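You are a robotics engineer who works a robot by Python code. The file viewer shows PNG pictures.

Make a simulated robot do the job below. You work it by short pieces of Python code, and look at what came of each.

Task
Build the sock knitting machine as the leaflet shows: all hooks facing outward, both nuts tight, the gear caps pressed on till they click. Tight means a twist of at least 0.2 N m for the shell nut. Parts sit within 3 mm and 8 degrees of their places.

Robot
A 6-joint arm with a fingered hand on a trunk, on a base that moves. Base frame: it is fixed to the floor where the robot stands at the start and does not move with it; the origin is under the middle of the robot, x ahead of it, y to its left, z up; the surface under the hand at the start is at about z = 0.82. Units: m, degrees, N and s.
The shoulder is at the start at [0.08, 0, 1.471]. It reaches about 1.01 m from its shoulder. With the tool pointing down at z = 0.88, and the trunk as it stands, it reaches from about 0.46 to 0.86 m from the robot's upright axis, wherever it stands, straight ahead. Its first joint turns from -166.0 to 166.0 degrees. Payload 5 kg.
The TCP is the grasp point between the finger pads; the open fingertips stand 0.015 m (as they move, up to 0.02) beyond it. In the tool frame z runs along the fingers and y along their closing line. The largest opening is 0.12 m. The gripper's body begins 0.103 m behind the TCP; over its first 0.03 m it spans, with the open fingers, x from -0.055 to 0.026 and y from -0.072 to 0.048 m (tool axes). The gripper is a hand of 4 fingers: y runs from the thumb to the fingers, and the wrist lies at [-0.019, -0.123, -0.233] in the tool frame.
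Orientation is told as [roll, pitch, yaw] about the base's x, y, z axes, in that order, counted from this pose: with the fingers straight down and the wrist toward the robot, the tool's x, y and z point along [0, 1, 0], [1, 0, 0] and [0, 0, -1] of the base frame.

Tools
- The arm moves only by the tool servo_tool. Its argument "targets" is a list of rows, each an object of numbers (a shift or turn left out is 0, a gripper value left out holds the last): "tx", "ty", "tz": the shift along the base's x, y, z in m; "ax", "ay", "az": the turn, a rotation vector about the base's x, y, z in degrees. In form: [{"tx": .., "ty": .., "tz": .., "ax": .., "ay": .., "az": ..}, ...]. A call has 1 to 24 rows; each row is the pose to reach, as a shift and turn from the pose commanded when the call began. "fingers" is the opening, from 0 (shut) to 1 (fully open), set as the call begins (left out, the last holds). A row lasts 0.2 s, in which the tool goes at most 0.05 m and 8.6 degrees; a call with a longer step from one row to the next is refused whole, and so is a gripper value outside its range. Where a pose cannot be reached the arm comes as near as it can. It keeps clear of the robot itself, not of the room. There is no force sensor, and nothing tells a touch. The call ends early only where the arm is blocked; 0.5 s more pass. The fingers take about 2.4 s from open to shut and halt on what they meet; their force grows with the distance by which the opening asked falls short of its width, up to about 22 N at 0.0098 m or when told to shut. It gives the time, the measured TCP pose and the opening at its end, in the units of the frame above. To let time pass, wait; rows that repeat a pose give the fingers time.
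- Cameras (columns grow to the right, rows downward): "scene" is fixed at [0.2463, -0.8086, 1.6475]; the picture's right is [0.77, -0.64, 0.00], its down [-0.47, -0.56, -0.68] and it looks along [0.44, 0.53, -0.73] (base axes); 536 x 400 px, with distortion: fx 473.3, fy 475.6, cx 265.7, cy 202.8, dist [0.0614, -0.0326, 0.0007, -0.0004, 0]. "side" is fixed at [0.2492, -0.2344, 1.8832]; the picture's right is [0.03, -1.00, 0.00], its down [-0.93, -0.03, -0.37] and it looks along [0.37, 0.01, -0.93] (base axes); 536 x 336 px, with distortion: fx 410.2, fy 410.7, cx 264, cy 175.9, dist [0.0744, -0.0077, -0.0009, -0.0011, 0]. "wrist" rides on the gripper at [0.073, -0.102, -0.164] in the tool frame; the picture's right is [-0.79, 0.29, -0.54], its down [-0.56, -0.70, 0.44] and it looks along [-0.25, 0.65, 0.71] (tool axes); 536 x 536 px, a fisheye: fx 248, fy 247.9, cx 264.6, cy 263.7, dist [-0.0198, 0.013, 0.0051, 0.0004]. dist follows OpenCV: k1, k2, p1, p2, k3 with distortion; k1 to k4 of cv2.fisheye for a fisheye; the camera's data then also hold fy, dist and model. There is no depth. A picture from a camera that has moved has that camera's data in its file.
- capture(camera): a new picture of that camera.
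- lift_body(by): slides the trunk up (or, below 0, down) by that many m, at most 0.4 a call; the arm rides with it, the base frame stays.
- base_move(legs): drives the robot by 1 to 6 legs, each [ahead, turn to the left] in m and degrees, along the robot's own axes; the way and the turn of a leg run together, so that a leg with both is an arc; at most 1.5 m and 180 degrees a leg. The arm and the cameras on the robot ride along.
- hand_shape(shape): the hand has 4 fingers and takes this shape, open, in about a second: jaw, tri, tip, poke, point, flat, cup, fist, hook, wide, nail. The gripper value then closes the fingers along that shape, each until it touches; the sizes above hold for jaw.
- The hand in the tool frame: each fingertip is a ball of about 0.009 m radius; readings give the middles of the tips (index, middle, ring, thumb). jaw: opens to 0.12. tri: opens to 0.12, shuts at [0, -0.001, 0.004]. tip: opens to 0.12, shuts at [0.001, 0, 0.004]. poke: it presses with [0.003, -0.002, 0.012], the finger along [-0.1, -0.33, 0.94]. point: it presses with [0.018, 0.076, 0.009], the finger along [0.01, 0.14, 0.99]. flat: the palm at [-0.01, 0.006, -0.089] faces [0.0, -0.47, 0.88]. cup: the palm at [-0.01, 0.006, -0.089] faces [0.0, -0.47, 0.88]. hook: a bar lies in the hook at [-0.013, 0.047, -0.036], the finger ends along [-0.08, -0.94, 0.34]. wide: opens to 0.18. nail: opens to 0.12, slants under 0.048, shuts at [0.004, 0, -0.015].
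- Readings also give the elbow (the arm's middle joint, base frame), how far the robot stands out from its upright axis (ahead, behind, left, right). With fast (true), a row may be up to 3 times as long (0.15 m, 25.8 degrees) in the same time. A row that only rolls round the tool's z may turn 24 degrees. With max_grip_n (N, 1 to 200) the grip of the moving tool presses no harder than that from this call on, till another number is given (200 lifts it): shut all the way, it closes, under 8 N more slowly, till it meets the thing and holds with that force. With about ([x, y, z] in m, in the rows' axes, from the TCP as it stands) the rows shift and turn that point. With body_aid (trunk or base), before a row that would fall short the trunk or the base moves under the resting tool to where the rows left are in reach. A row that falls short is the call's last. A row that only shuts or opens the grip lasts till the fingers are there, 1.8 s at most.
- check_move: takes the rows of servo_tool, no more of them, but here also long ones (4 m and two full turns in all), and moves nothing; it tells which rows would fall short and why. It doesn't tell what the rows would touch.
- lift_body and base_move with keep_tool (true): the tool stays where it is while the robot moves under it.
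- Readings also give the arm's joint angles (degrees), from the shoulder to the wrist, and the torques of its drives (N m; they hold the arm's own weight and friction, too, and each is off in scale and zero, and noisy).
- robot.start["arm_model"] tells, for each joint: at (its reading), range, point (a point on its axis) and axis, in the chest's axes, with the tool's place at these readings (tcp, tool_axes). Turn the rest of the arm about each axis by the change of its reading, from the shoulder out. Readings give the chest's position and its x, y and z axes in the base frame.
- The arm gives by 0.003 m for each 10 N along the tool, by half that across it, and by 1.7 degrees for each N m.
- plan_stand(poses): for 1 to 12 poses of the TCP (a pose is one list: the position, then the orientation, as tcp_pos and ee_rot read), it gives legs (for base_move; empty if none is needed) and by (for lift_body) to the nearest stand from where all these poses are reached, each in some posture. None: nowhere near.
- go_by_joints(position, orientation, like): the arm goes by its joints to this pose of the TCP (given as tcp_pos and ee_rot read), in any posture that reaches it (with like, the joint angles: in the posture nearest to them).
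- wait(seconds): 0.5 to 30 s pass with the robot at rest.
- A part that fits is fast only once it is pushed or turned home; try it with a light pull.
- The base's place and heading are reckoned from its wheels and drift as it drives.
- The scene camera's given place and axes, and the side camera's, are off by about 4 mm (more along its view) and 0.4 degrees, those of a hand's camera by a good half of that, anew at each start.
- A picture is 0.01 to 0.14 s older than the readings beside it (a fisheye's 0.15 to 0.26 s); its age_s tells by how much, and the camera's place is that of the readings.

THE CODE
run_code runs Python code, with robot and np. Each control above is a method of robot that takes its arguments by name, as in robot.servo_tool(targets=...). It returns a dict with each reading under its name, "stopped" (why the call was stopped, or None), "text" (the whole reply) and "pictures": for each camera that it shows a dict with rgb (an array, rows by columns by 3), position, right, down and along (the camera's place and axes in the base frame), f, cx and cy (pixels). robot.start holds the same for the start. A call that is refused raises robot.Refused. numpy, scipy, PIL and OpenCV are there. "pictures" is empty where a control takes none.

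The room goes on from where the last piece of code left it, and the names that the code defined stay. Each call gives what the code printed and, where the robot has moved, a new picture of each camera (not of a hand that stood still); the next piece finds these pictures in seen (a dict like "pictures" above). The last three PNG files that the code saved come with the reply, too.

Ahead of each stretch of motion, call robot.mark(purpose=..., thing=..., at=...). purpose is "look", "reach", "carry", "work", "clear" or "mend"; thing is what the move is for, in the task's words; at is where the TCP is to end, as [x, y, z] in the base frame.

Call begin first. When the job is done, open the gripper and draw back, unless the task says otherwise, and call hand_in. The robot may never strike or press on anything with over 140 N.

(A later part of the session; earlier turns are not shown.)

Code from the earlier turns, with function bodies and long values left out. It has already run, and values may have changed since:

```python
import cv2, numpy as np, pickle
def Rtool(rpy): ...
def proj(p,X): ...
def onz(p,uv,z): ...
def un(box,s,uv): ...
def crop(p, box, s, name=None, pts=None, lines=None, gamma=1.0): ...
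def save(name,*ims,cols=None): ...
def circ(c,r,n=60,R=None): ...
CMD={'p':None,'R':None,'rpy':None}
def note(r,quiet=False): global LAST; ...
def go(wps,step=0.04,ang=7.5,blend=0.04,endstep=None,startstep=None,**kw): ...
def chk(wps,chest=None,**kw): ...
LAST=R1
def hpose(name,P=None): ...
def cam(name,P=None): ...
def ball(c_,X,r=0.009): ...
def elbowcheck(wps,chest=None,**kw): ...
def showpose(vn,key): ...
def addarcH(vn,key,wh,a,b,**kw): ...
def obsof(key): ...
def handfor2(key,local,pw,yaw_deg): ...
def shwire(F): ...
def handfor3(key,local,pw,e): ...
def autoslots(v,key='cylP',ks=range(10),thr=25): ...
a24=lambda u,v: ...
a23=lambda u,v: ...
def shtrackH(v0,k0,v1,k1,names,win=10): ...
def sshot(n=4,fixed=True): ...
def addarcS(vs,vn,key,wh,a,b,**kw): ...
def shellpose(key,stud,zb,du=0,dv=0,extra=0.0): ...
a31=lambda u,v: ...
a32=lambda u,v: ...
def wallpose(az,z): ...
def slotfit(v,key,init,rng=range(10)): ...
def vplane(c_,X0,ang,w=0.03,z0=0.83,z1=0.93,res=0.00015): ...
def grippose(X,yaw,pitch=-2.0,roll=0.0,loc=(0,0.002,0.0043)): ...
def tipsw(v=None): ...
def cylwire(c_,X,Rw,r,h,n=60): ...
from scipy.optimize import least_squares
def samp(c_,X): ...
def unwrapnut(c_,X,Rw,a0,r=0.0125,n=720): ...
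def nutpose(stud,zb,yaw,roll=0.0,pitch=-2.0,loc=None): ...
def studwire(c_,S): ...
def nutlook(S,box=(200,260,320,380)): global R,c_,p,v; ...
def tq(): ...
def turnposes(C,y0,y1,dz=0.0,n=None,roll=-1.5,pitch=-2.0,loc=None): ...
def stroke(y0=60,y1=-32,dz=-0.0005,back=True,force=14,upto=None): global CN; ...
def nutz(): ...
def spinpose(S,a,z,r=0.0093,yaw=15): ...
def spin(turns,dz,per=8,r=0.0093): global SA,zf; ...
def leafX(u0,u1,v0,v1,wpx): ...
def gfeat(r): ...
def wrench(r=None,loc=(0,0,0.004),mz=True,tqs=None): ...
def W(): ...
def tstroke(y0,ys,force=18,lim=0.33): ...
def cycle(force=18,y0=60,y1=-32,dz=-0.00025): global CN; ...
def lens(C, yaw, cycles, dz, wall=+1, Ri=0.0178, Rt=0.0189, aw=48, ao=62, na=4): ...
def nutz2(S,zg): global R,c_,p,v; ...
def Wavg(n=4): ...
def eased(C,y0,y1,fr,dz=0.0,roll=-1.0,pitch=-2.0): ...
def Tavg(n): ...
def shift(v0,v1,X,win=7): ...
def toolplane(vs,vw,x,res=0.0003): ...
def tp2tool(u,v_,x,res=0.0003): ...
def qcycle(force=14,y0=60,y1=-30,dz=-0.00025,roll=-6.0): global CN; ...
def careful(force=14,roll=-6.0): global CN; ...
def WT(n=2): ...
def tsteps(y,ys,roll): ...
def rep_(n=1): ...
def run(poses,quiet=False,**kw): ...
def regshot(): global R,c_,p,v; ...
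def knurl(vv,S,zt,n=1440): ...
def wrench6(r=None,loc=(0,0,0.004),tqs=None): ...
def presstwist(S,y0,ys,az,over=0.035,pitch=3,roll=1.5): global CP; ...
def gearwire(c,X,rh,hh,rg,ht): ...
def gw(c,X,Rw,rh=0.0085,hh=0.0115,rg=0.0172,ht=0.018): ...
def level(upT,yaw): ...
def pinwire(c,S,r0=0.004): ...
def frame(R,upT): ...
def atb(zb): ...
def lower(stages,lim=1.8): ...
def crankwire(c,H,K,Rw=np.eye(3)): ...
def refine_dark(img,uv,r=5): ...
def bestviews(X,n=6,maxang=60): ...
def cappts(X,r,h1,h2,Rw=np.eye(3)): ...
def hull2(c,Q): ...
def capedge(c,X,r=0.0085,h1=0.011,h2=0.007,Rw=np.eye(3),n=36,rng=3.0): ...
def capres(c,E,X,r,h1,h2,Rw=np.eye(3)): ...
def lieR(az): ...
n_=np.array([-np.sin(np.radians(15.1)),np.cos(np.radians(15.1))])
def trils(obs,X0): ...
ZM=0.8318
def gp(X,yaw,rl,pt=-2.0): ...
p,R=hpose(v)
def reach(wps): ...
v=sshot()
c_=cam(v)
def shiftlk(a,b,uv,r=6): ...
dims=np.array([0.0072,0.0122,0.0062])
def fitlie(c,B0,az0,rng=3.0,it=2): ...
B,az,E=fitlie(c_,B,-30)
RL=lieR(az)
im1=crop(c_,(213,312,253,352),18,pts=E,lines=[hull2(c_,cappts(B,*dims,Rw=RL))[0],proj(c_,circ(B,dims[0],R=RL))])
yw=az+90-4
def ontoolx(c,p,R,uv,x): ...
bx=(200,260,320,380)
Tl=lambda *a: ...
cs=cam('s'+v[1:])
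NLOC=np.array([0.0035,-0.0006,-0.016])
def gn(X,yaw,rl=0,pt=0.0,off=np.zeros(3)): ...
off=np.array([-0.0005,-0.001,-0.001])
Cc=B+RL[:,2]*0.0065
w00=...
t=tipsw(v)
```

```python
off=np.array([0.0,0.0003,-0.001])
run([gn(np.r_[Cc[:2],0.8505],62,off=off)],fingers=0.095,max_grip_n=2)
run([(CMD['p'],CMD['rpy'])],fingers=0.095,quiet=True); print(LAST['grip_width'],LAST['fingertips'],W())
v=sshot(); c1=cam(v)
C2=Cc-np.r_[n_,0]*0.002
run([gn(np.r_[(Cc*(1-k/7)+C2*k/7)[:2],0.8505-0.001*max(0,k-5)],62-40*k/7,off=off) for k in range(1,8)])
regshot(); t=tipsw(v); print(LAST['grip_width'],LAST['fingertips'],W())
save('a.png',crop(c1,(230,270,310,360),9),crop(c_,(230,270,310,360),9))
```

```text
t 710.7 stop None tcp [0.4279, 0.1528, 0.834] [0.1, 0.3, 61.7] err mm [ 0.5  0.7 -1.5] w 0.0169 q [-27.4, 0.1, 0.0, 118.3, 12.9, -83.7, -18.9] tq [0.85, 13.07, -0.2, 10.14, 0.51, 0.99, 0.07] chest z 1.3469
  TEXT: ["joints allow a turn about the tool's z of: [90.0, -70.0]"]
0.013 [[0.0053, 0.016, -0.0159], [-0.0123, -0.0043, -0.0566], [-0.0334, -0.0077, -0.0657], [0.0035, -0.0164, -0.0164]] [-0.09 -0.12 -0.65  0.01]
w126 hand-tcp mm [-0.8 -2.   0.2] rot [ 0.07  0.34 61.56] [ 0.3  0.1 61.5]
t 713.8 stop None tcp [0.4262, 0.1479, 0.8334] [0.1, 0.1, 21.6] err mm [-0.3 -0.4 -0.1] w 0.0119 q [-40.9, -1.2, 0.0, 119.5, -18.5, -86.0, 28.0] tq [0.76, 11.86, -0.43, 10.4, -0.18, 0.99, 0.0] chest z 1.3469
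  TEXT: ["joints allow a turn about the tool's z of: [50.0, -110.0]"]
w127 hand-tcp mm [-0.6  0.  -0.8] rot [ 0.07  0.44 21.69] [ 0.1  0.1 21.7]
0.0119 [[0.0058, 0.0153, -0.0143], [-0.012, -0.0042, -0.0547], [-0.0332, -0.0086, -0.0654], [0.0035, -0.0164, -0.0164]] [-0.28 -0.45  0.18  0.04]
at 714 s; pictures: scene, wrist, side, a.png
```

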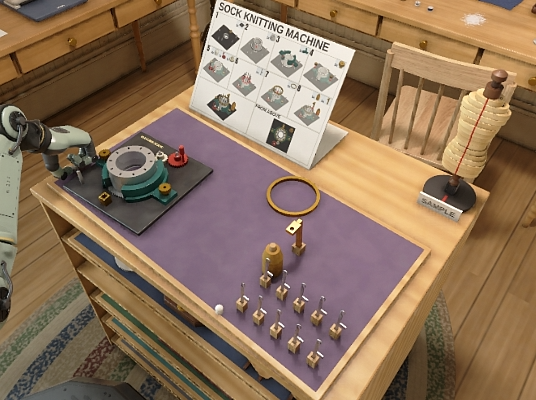

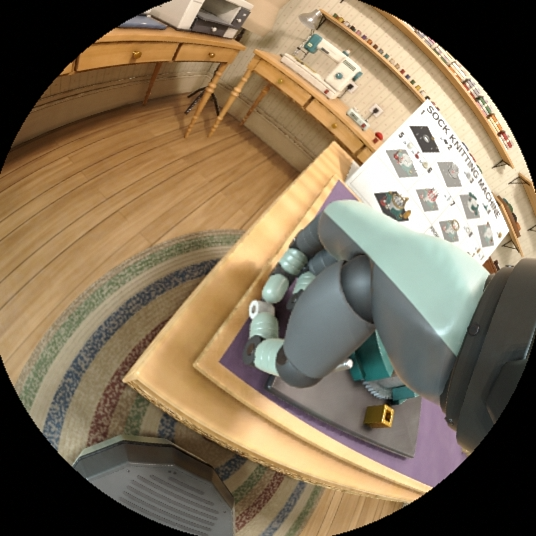

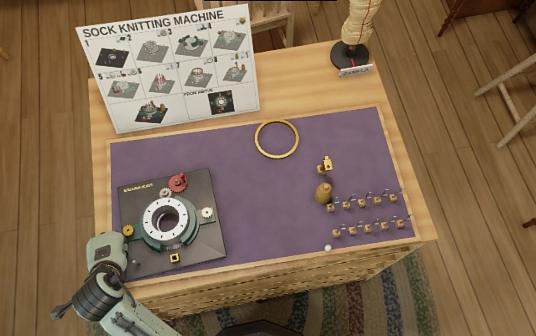

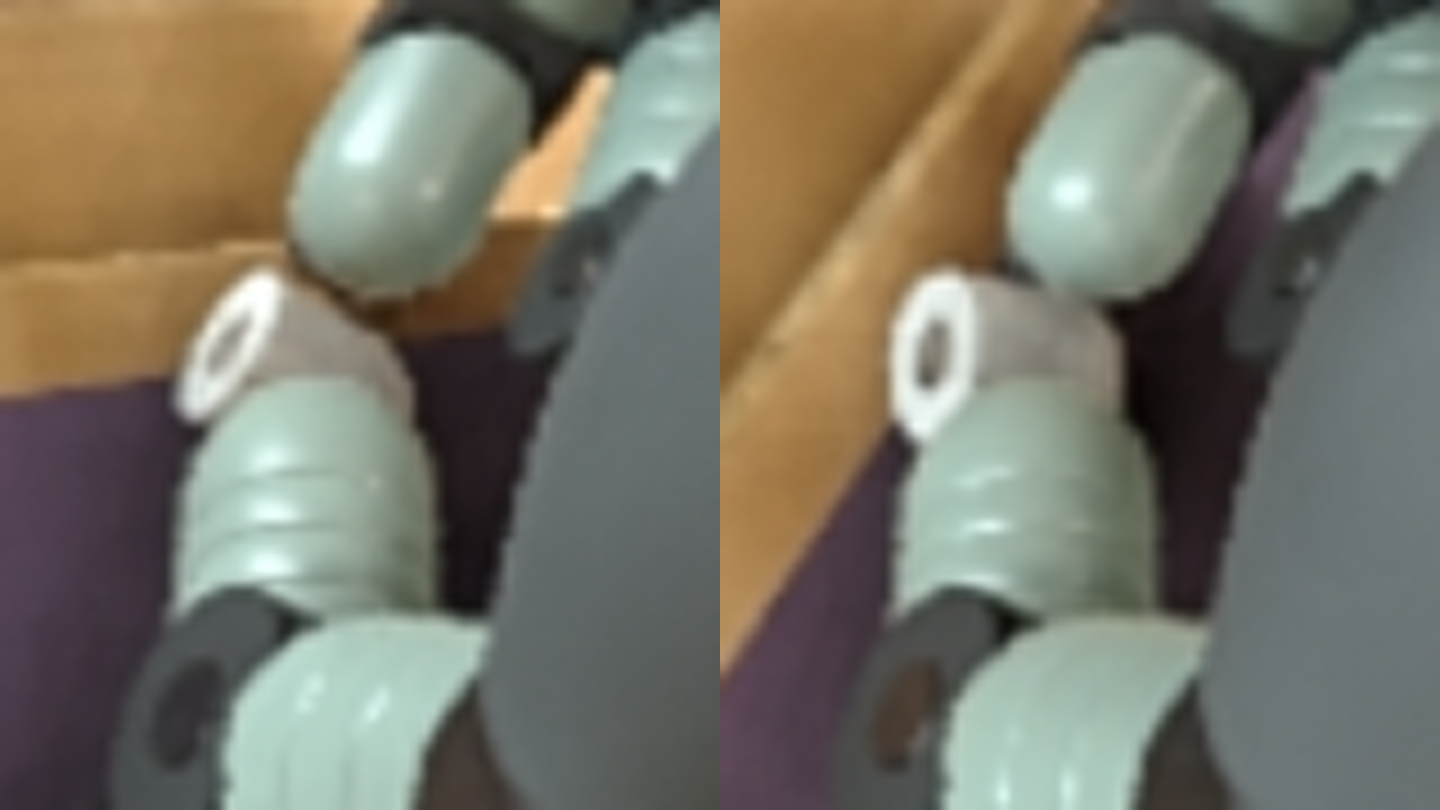

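```python
bx=(230,270,310,360)
bore=un(bx,9,(215,355)); B=onz(c_,bore,ZM+dims[0])
E=np.array([un(bx,9,q) for q in [(228,268),(190,295),(170,350),(178,420),(203,445),(280,276),(320,286),(385,315),(402,350),(403,400)]])
s=least_squares(lambda x:np.r_[capres(c_,E,np.r_[x[:2],ZM+dims[0]],*dims,lieR(x[2]*1e3)),(proj(c_,np.r_[x[:2],ZM+dims[0]][None])[0]-bore)*1.0],np.r_[B[:2],-0.045],loss='soft_l1',f_scale=0.3,x_scale=1e-3); print(s.x,s.fun.round(1))
B=np.r_[s.x[:2],ZM+dims[0]]; az=s.x[2]*1e3; RL=lieR(az)
for q in t[[0,3]]: print('s,perp',(q-B)@RL[:,2],(q-B)@RL[:,0],(q-B)[2])
Cc=B+RL[:,2]*0.0065; dpl=lambda X:(X[:2]-np.array([0.381,0.1114]))@n_
print('centre from plate',dpl(Cc),'DIP',dpl(p+R@[0.003,-0.045,-0.026]))
save('a.png',crop(c_,(240,285,290,335),16,pts=E,lines=[hull2(c_,cappts(B,*dims,Rw=RL))[0],proj(c_,circ(B,dims[0],R=RL))]))
```

```text
[ 0.4187  0.1578 -0.0417] [ 0.7  0.1  0.4  0.7  1.1  0.5 -0.   0.   0.2  1.  -0.2 -0.1]
s,perp 0.013746278339297436 0.013868580030113518 0.008481640241986499
s,perp 0.0016380098619391099 -0.015507135607342506 0.01072822993917888
centre from plate 0.029492380862547206 DIP 0.02129245226408407
at 714 s; pictures: a.png
```

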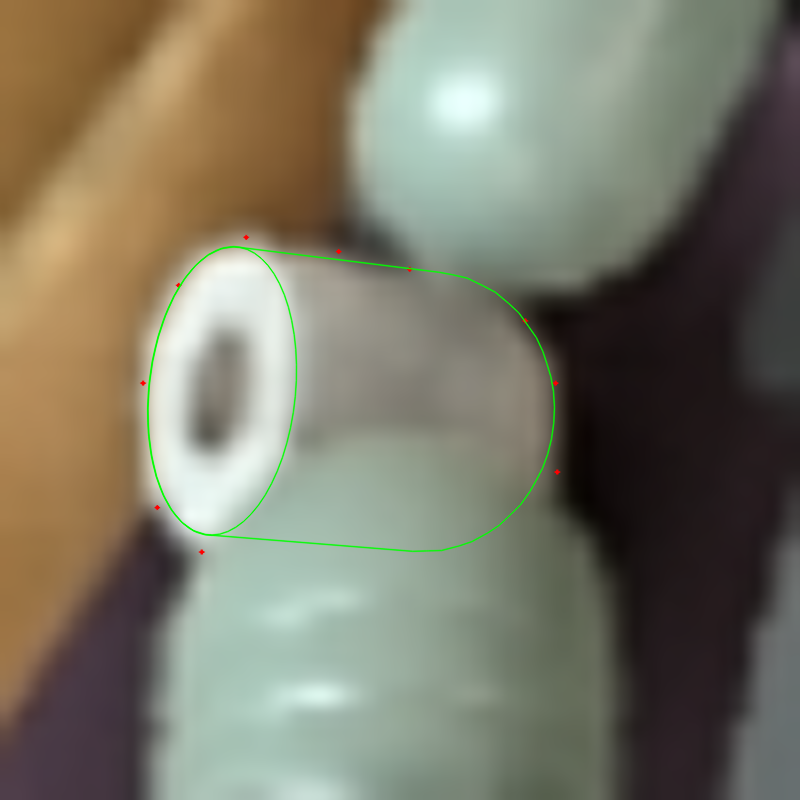

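```python
off=np.array([-0.0005,-0.0003,-0.001])
run([gn(np.r_[Cc[:2],0.8505],27,off=off),gn(np.r_[Cc[:2],0.8505],32,pt=-1.5,off=off)],fingers=0.205,max_grip_n=5)
run([(CMD['p'],CMD['rpy'])],quiet=True); w00=W(); print(w00,LAST['grip_width'])
for zs in [(0.847,0.8445),(0.8428,),(0.8413,),(0.840,),(0.8388,)]:
    run([gn(np.r_[Cc[:2],z],32,pt=-1.5,off=off) for z in zs],quiet=True); w=W(); print(zs[-1],w,((np.array(LAST['tcp_pos'])-CMD['p'])*1e3).round(1),LAST['fingertips'][0],LAST['fingertips'][3])
    if w[2]-w00[2]<-2.5: break
regshot(); t=tipsw(v); print(t[[0,3]])
for q in t[[0,3]]: print('s,perp',(q-B)@RL[:,2],(q-B)@RL[:,0],(q-B)[2])
save('a.png',crop(c_,(225,255,325,385),7,lines=[ball(c_,x) for x in t[[0,3]]]+[hull2(c_,cappts(B,*dims,Rw=RL))[0]]))
```

```text
t 715.2 stop None tcp [0.4272, 0.1517, 0.8341] [0.0, -1.5, 31.8] err mm [ 0.4  0.4 -1.4] w 0.0235 q [-38.2, -2.6, 0.0, 120.6, -12.0, -81.4, 17.1] tq [0.83, 11.4, -0.13, 10.25, -0.1, 1.23, 0.05] chest z 1.3469
  TEXT: ["joints allow a turn about the tool's z of: [60.0, -100.0]"]
[ 0.09 -0.17  0.03 -0.05] 0.0235
0.8445 [-0.32 -0.36  0.64 -0.04] [-1.4  1.2 -1.3] [0.0035, 0.0215, -0.0149] [0.0035, -0.0217, -0.0166]
0.8428 [ 0.21  0.04 -0.27 -0.03] [-1.4  1.  -0.5] [0.0035, 0.0215, -0.0149] [0.0035, -0.0217, -0.0166]
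0.8413 [-0.44 -0.42 -1.82 -0.02] [-1.3  1.1  0.6] [0.0035, 0.0215, -0.0149] [0.0035, -0.0217, -0.0166]
0.84 [ 0.66  0.85 -5.64 -0.01] [ 0.8 -0.2  1.6] [0.0042, 0.0202, -0.0156] [0.0031, -0.0235, -0.0174]
w128 hand-tcp mm [-2.1  0.8 -0.3] rot [ 0.06 -1.42 31.68] [ 0.1 -1.5 31.6]
[[0.4418 0.1652 0.8427]
 [0.4052 0.1413 0.8433]]
s,perp 0.01228694532150371 0.02093978678209935 0.003656140424452503
s,perp 0.0008399481496027425 -0.02128150960279119 0.00434052871023749
at 718 s; pictures: scene, wrist, side, a.png
```

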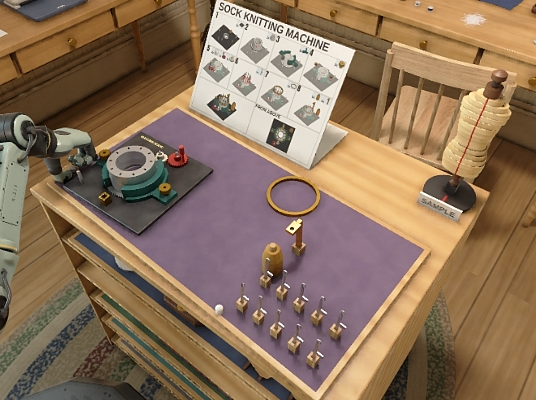

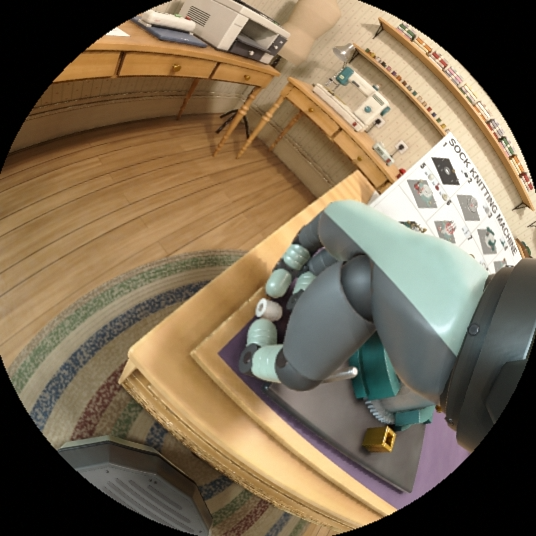

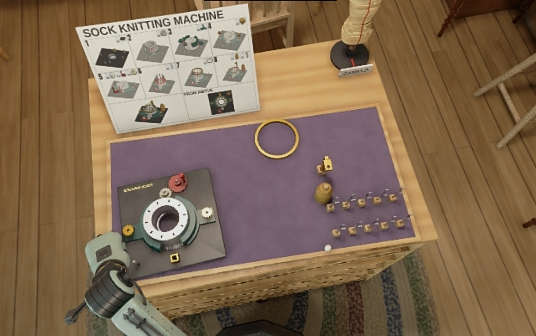

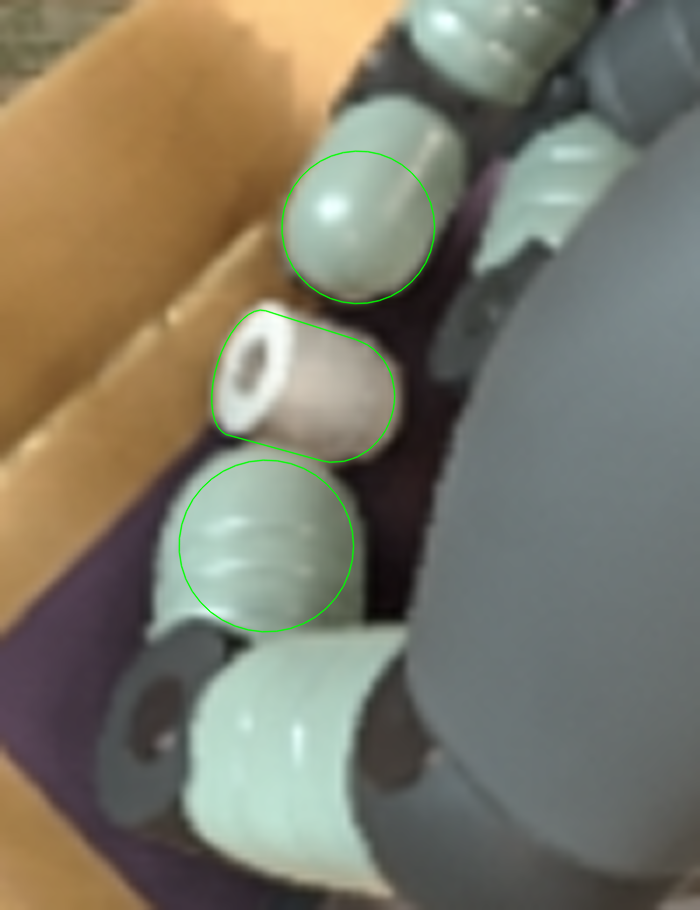

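```python
Cg=B+RL[:,2]*0.0075
run([gn(np.r_[Cg[:2],0.8412],35,pt=-1.5,off=off)],quiet=True)
run([(CMD['p'],CMD['rpy'])],fingers=0.0,max_grip_n=5)
v=sshot(); c1=cam(v); print(LAST['grip_width'],LAST['fingertips'],W())
run([(CMD['p']+[0,0,z],CMD['rpy']) for z in (0.003,0.006)])
note(robot.wait(seconds=1.5),quiet=True)
v=sshot(); c_=cam(v); p,R=hpose(v); print(LAST['grip_width'],LAST['fingertips'],W())
save('a.png',crop(c1,(235,275,305,345),11),crop(c_,(235,275,305,345),11))
```

```text
t 719.4 stop None tcp [0.4277, 0.1523, 0.8265] [0.1, -1.6, 34.2] err mm [0.  1.5 0.3] w 0.0161 q [-36.9, -3.3, 0.0, 119.8, -9.5, -79.0, 14.0] tq [0.45, 9.42, -0.11, 8.76, -0.01, 0.88, -0.04] chest z 1.3469
  TEXT: ["joints allow a turn about the tool's z of: [70.0, -100.0]"]
w129 hand-tcp mm [-1.8 -0.1  0.6] rot [ 0.13 -1.45 34.36] [ 0.1 -1.6 34.2]
0.0099 [[0.005, 0.013, -0.015], [-0.0123, -0.004, -0.0582], [-0.0328, -0.008, -0.0668], [0.0028, -0.0167, -0.0168]] [ 0.67  0.29 -4.07  0.05]
t 720.8 stop None tcp [0.4282, 0.1508, 0.8314] [0.2, -1.7, 34.5] err mm [ 0.5  0.  -0.8] w 0.0079 q [-36.9, -3.1, 0.0, 120.4, -9.5, -79.9, 13.8] tq [0.15, 11.25, -0.41, 10.75, -0.07, 1.15, 0.05] chest z 1.3469
  TEXT: ["joints allow a turn about the tool's z of: [70.0, -100.0]"]
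w130 hand-tcp mm [-2.1  2.2 -0. ] rot [ 0.28 -1.51 34.47] [ 0.2 -1.7 34.5]
0.0079 [[0.0049, 0.0125, -0.0132], [-0.0116, -0.0032, -0.0674], [-0.0343, -0.0063, -0.0764], [0.0028, -0.017, -0.0165]] [-0.24 -0.29  0.23  0.  ]
at 723 s; pictures: scene, wrist, side, a.png
```

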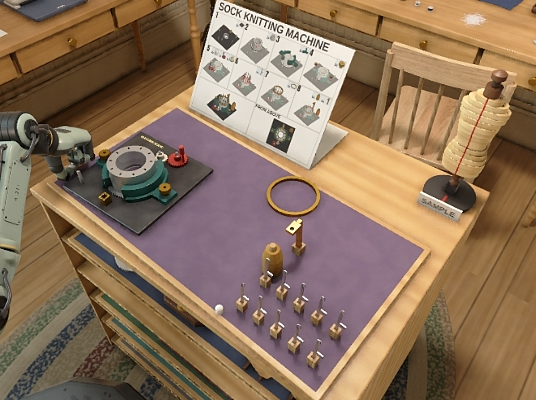

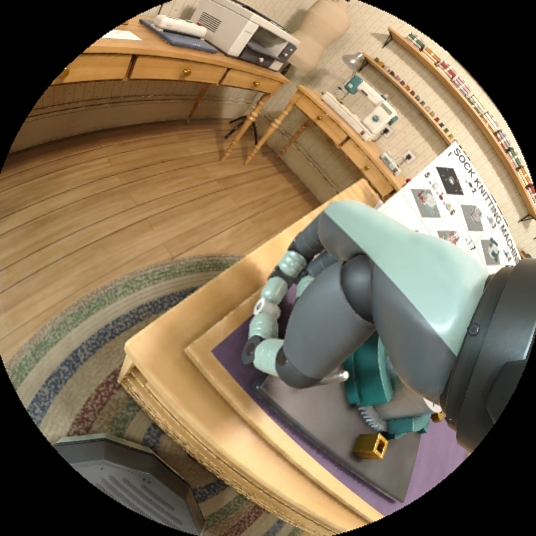

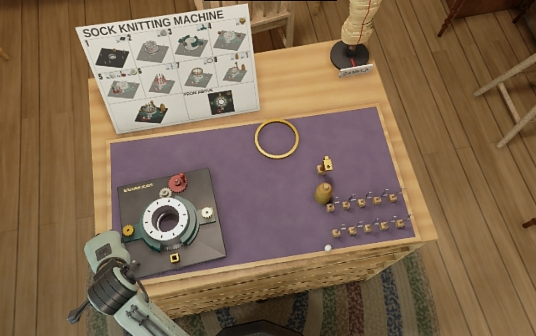

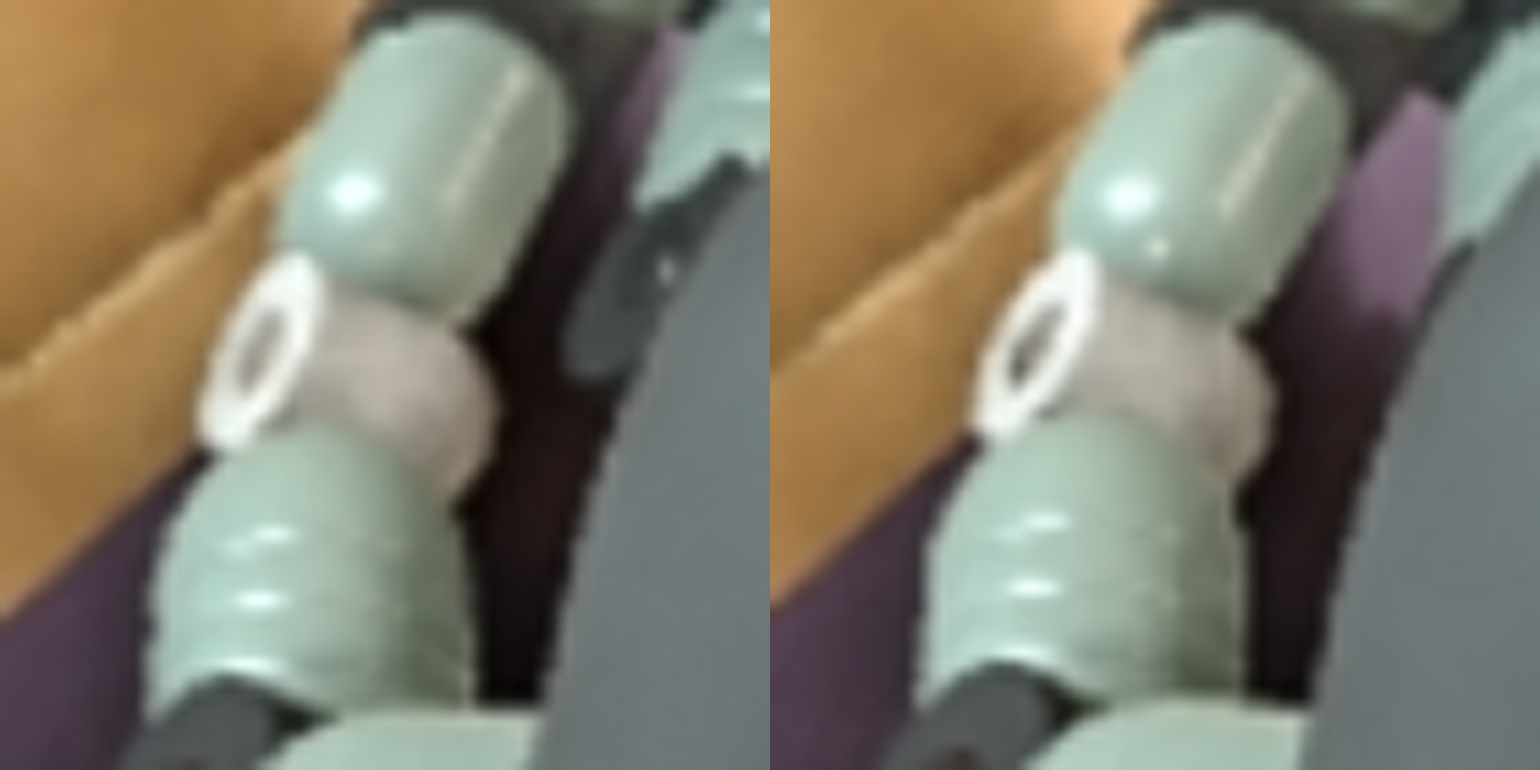

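```python
c1=c_
for X in [(0.595,0.135),(0.425,0.150)]:
    for yaw in [15,25,35,45,55]:
        print(X,yaw,[reach([gn(np.r_[0.5,0.15,0.92],yaw,0),gn(np.r_[X,0.90],yaw,rl*0.6),gn(np.r_[X,0.89],yaw,rl),gn(np.r_[X,0.856],yaw,rl)]) for rl in (-60,-70,-78)])
v=sshot(); c_=cam(v); print(LAST['grip_width'],LAST['fingertips'])
save('a.png',crop(c1,(235,275,305,345),11),crop(c_,(235,275,305,345),11))
```

```text
(0.595, 0.135) 15 ['ok', 'ok', 'ok']
(0.595, 0.135) 25 ['ok', 'ok', 'ok']
(0.595, 0.135) 35 ['ok', 'ok', 'ok']
(0.595, 0.135) 45 ['ok', 'ok', 'ok']
(0.595, 0.135) 55 ['ok', 'ok', 'ok']
(0.425, 0.15) 15 ['ok', 'ok', 'ok']
(0.425, 0.15) 25 ['ok', 'ok', 'ok']
(0.425, 0.15) 35 ['ok', 'ok', 'ok']
(0.425, 0.15) 45 ['ok', 'ok', 'ok']
(0.425, 0.15) 55 ['ok', 'ok', 'ok']
w131 hand-tcp mm [-2.1  2.1  0.1] rot [ 0.28 -1.51 34.46] [ 0.2 -1.7 34.5]
0.0079 [[0.0049, 0.0125, -0.0132], [-0.0116, -0.0032, -0.0674], [-0.0343, -0.0063, -0.0764], [0.0028, -0.017, -0.0165]]
at 723 s; pictures: scene, wrist, side, a.png
```

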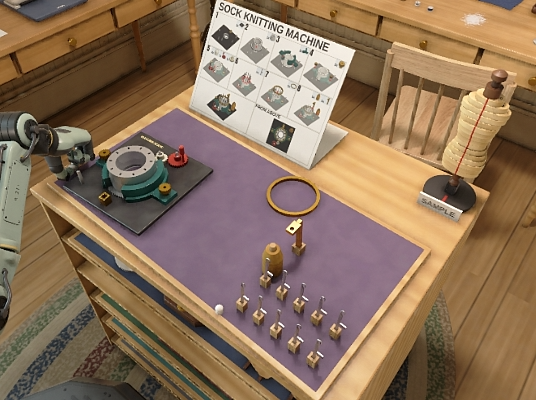

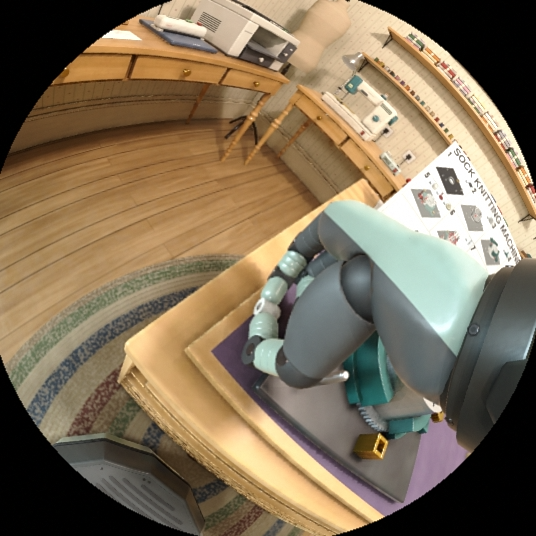

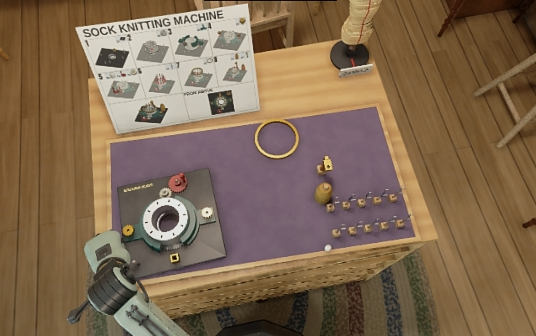

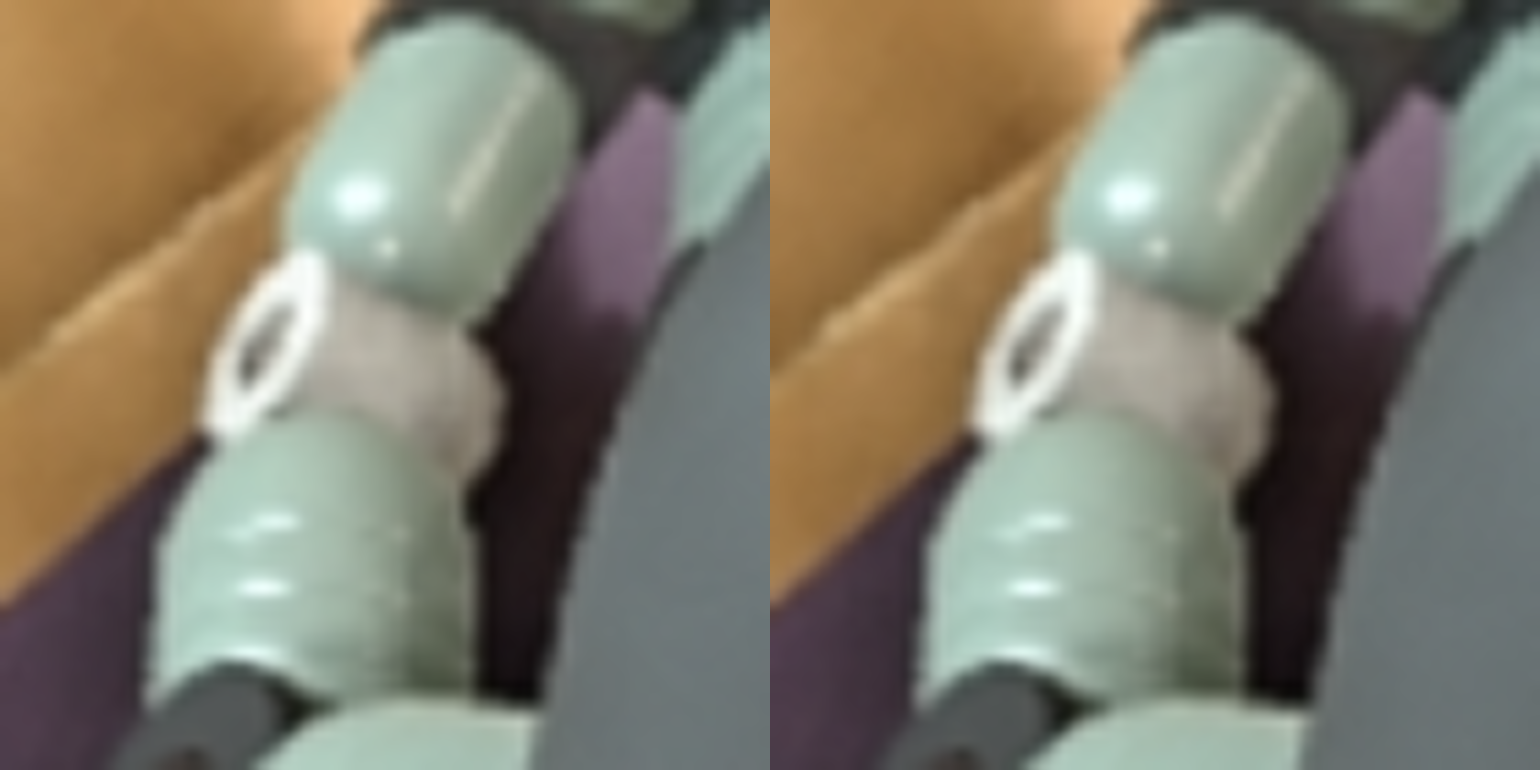

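```python
from scipy.spatial.transform import Rotation as Rot
p,R=hpose(v); bx=(235,275,305,345)
ell=np.array([un(bx,11,(q[0]-770,q[1])) for q in [(1080,248),(1040,275),(1003,328),(976,400),(992,440),(1035,400),(1075,340),(1099,285)]])
sil=np.array([un(bx,11,(q[0]-770,q[1])) for q in [(1130,285),(1175,305),(1235,335),(1268,378),(1276,420),(1262,462),(1240,488)]])
borec=un(bx,11,(1036-770,347))
def cappose(x):
    a=np.array([-1,x[3]*1e3*np.pi/180,x[4]*1e3*np.pi/180]); a/=np.linalg.norm(a); b=np.cross(a,[0,1.,0]); b/=np.linalg.norm(b); return x[:3],np.c_[np.cross(b,a),b,a]
def f(x):
    Bt,Rt=cappose(x); Bw=p+R@Bt; Rw=R@Rt
    cc=proj(c_,circ(Bw,dims[0]+0.0003,200,R=Rw)); d=np.linalg.norm(ell[:,None]-cc[None],axis=2).min(1)
    return np.r_[d,capres(c_,sil,Bw,*dims,Rw),proj(c_,Bw[None])[0]-borec,(Bt[1]+Rt[1,2]*0.0065+0.0022)/0.0007*0.5]
s=least_squares(f,[0.011,-0.002,-0.012,0,0],x_scale=1e-3); print(s.x,s.fun.round(1)); BT,RT=cappose(s.x); print(BT,RT[:,2])
Bw=p+R@BT; Rw=R@RT
save('a.png',crop(c_,(245,290,290,330),18,pts=np.r_[ell,sil],lines=[hull2(c_,cappts(Bw,*dims,Rw=Rw))[0],proj(c_,circ(Bw,dims[0],R=Rw))]))
```

```text
[ 0.0116 -0.003  -0.0134  0.003  -0.0027] [ 0.1  0.3  0.4  0.3  0.   0.5  0.1  0.4 -0.5 -0.1  0.2  0.2  0.5  0.3  0.1 -0.  -0.3 -0.3]
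[ 0.0116 -0.003  -0.0134] [-0.9975  0.0517 -0.0477]
at 723 s; pictures: a.png
```

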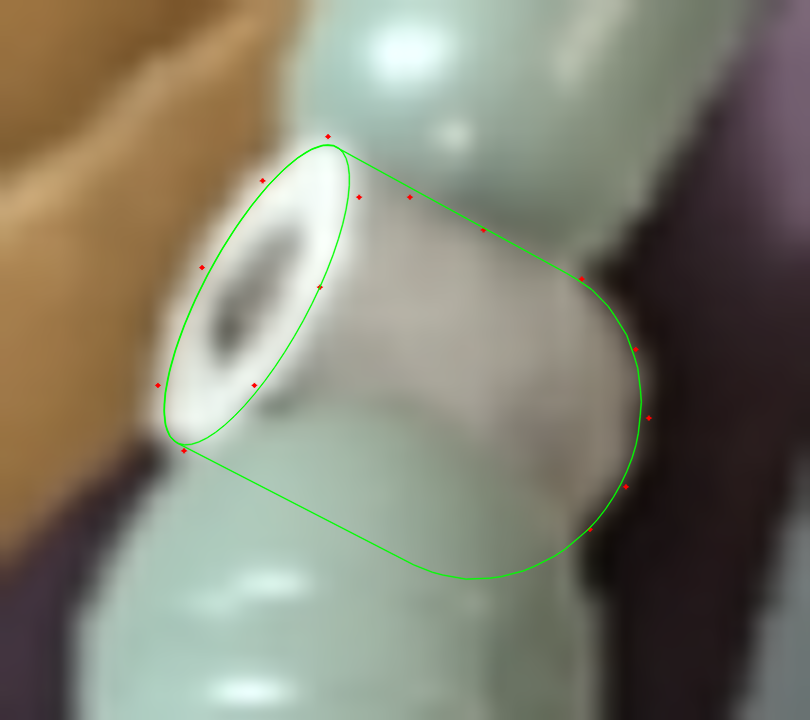

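```python
SP=np.array([0.594,0.134]); eS=np.array([-71,-0.5,22.])
Q=cappts(BT,*dims,Rw=RT)@Rtool(eS).T; low=Q[np.argmin(Q[:,2])]; axw=Rtool(eS)@RT[:,2]; print('tilt',np.degrees(np.arccos(axw[2])),low)
def ats(z): return (np.r_[SP,z]-low,eS)
wp=[(CMD['p']+[0.005,0.003,0.062],np.array([-6,-1.5,33])),(ats(0.90)[0]+[-0.012,0,0],np.array([-62,-0.5,23])),ats(0.875),ats(0.855)]
print(chk(wp+[ats(0.845)])); print(reach(wp+[ats(0.845)])); print(elbowcheck(wp+[ats(0.845)]))
for nm,q in [('cam',(0.073,-0.102,-0.164)),('wrist',(-0.019,-0.123,-0.233)),('DIP',(0.0135,-0.045,-0.026)),('body',(0.026,0.0,-0.103))]:
    X=ats(0.845)[0]+Rtool(eS)@np.array(q); print(nm,X,dpl(X))
```

```text
tilt 16.440931309469722 [-0.0052  0.0083 -0.0087]
rows 13 max ik err 0.0 qmin [-46.  -1.   0.  61. -75. -95.   2.] qmax [-38.  27.   0. 124. -11. -84.  14.] max dq 9.9
True
ok
elbow closest [ 0.2272 -0.0101  1.0001] beyond edge -0.136
None
cam [0.4378 0.2533 0.8372] 0.12222248222878565
wrist [0.4042 0.2778 0.9464] 0.15461788654144792
DIP [0.5466 0.1357 0.849 ] -0.019709392310108174
body [0.5595 0.2238 0.8626] 0.06200042511994307
at 723 s; pictures: scene, wrist, side
```

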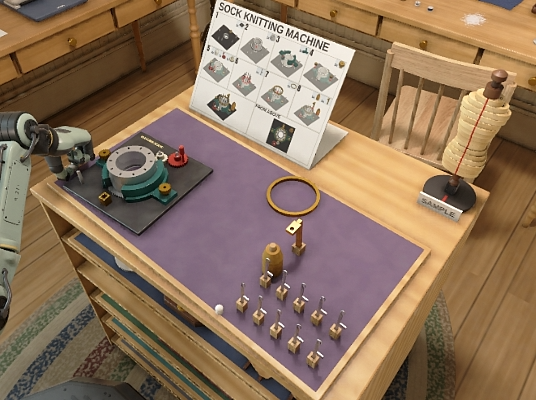

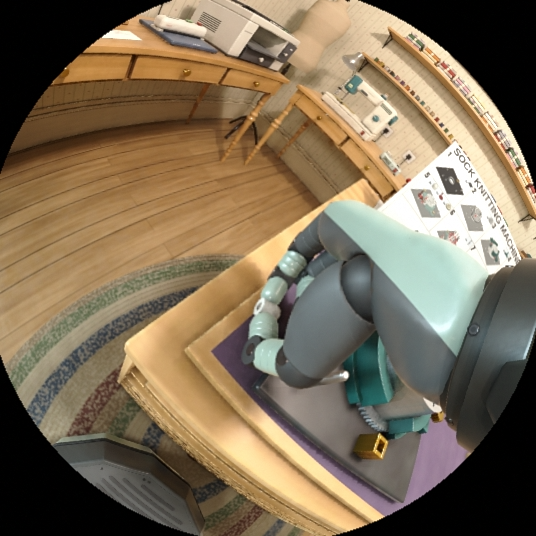

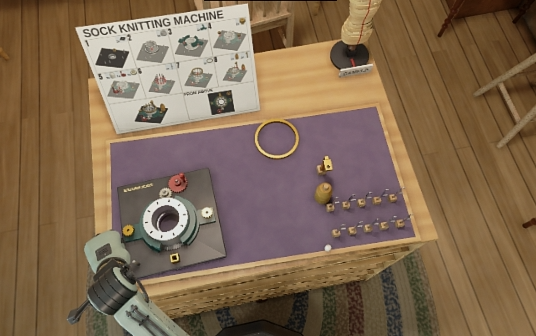

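```python
cd=cam('d'+v[1:]); print([dpl(onz(cd,np.array(q,float),0.82)) for q in [(96,200),(94,150)]])
robot.mark(purpose='mend',thing='gear cap',at=[float(x) for x in ats(0.8455)[0]])
go(wp,step=0.03,ang=6,startstep=0.008,endstep=0.006,blend=0.02)
regshot(); print(LAST['grip_width'],LAST['fingertips'],W()); Bw=p+R@BT; Rw=R@RT; print(Bw,Rw[:,2],p-CMD['p'])
save('a.png',crop(c_,(225,270,325,360),8,lines=[hull2(c_,cappts(Bw,*dims,Rw=Rw))[0],proj(c_,circ(np.r_[Bw[:2],0.8455],0.0072))]))
```

```text
[np.float64(0.06179526075108836), np.float64(0.05390179018281329)]
t 727.0 stop None tcp [0.5991, 0.1269, 0.8633] [-71.3, -0.8, 21.6] err mm [-0.1  1.2 -0.4] w 0.008 q [-45.8, 26.8, 0.0, 61.8, -75.8, -88.0, 13.2] tq [-0.37, 24.15, -0.25, 10.0, -1.31, 0.03, 0.03] chest z 1.3469
  TEXT: ["joints allow a turn about the tool's z of: [30.0, -100.0]"]
w132 hand-tcp mm [-0.3 -1.2 -1.9] rot [-71.23  -0.79  21.53] [-71.2  -0.8  21.6]
0.008 [[0.0049, 0.0125, -0.0132], [-0.0116, -0.0032, -0.0674], [-0.0343, -0.0063, -0.0764], [0.0028, -0.017, -0.0165]] [-0.9  -2.07 -5.37  0.25]
[0.5901 0.141  0.8563] [ 0.1372 -0.2426  0.9604] [-0.0003  0.0011 -0.0007]
at 727 s; pictures: scene, wrist, side, a.png
```

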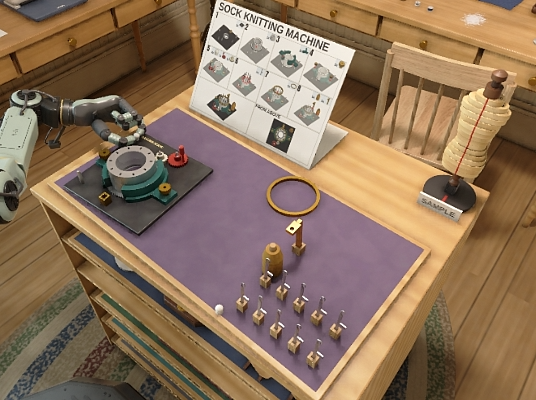

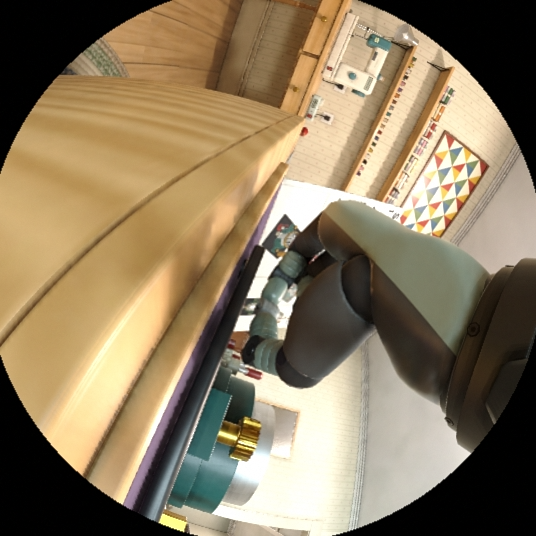

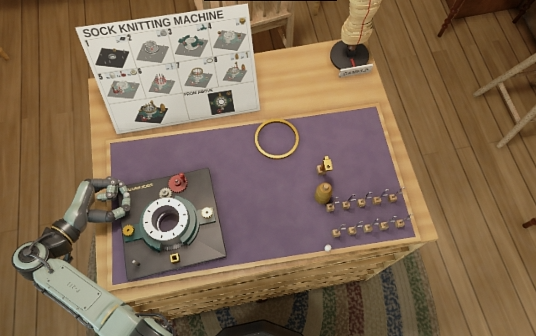

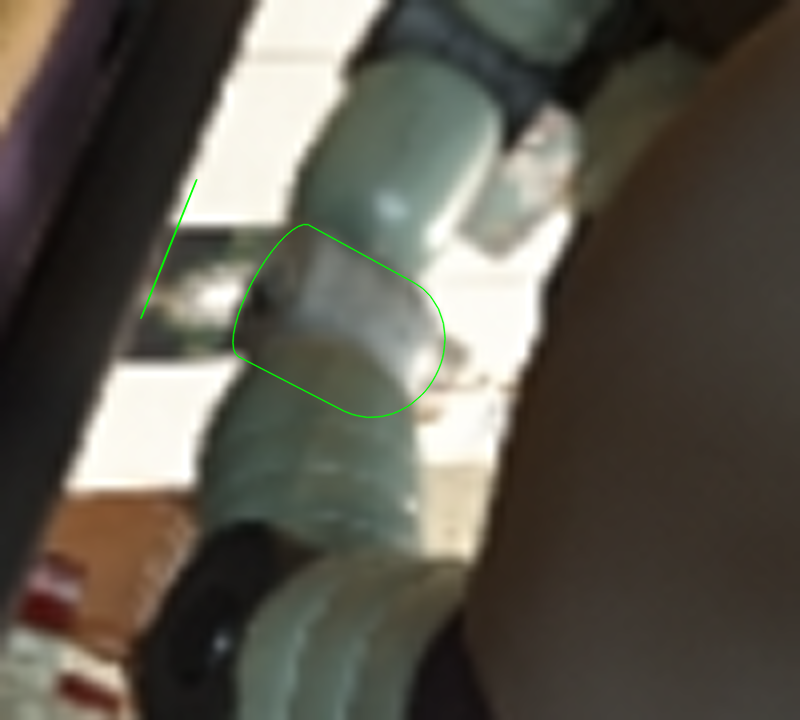

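```python
w00=None
for zs in [(0.851,0.848),(0.8462,),(0.8448,),(0.8436,),(0.8425,)]:
    run([ats(z) for z in zs],quiet=True); w=W(); print(zs[-1],w,((np.array(LAST['tcp_pos'])-CMD['p'])*1e3).round(1),LAST['fingertips'][0],LAST['fingertips'][3])
    if w00 is None: w00=w
    elif w[2]-w00[2]<-1.3: break
v=sshot(); c_=cam(v); p,R=hpose(v); Bw=p+R@BT; Rw=R@RT; print(Bw,W())
save('a.png',crop(c_,(225,270,325,360),8,lines=[hull2(c_,cappts(Bw,*dims,Rw=Rw))[0]],gamma=0.7))
```

```text
0.848 [-1.27 -1.98 -5.29  0.32] [-1.6  0.1 -0.2] [0.0049, 0.0125, -0.0132] [0.0028, -0.017, -0.0165]
0.8462 [-0.88 -1.26 -5.53  0.06] [ 0.3 -0.8 -2.2] [0.0049, 0.0125, -0.0132] [0.0028, -0.017, -0.0165]
0.8448 [-0.43 -1.37 -7.17  0.04] [-0.8  0.7 -1.7] [0.0049, 0.0125, -0.0132] [0.0028, -0.017, -0.0165]
w133 hand-tcp mm [ 1.3 -1.   0.1] rot [-71.15  -0.92  21.58] [-71.1  -0.9  21.6]
[0.5899 0.1404 0.845 ] [-0.7  -2.27 -7.3   0.27]
at 730 s; pictures: scene, wrist, side, a.png
```

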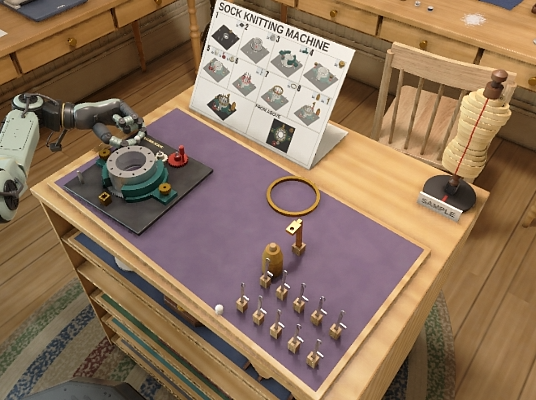

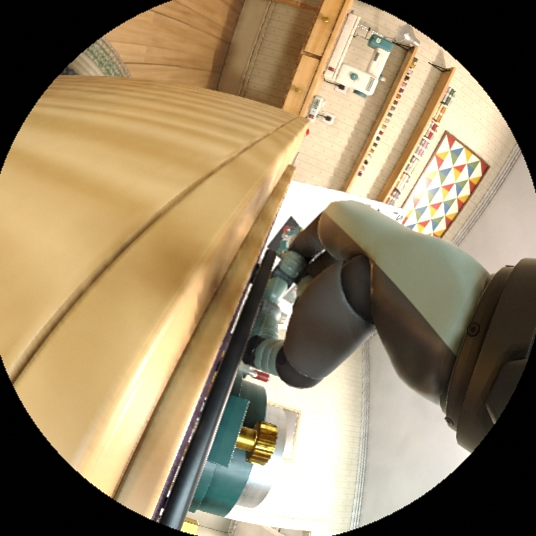

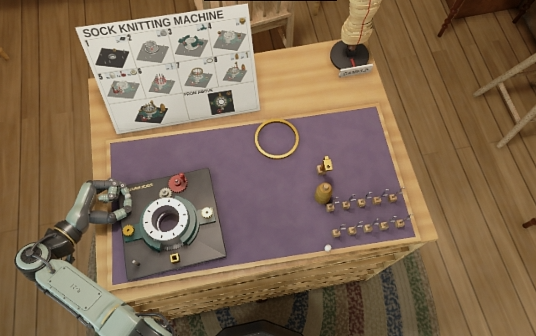

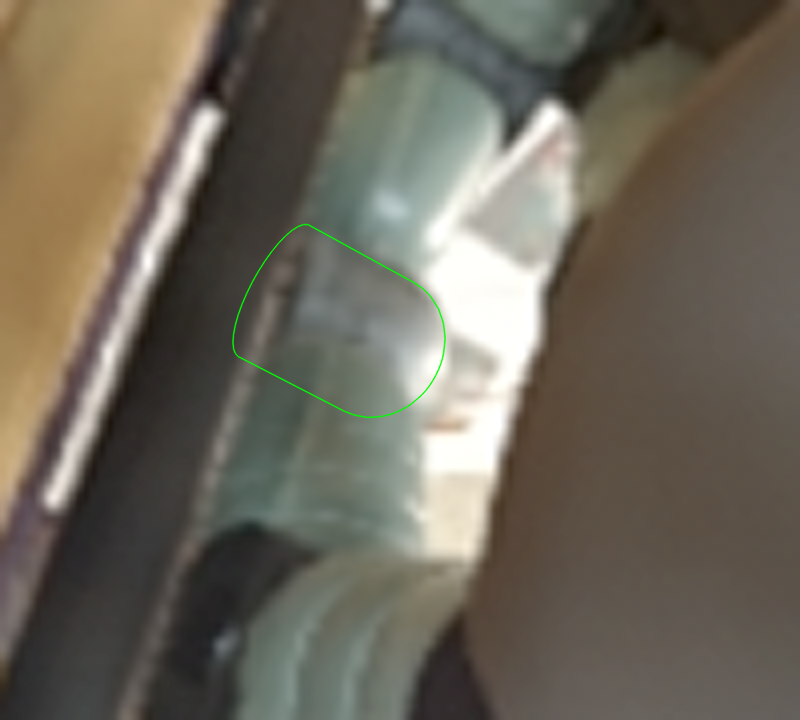

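```python
run([(CMD['p']+[0,0,0.0004],CMD['rpy'])],fingers=0.22)
run([(CMD['p'],CMD['rpy'])],quiet=True)
v=sshot(); c_=cam(v); p,R=hpose(v); print(LAST['grip_width'],LAST['fingertips'])
save('a.png',crop(c_,(225,270,325,360),8,gamma=0.7),crop(cam('d'+v[1:]),(95,175,155,235),12))
```

```text
t 731.2 stop None tcp [0.5985, 0.1265, 0.8515] [-71.2, -0.9, 21.6] err mm [-0.7  0.8 -2.4] w 0.0327 q [-45.8, 26.9, 0.0, 59.9, -75.7, -87.5, 14.9] tq [0.15, 24.15, -0.3, 9.66, -1.39, -0.06, 0.09] chest z 1.3469
  TEXT: ["joints allow a turn about the tool's z of: [30.0, -100.0]"]
w134 hand-tcp mm [ 1.3 -1.1  0.2] rot [-71.19  -0.87  21.58] [-71.2  -0.9  21.6]
0.0287 [[0.0044, 0.0228, -0.0153], [-0.0109, -0.0041, -0.0558], [-0.0337, -0.0076, -0.0655], [0.0031, -0.0229, -0.0175]]
at 732 s; pictures: scene, wrist, side, a.png
```

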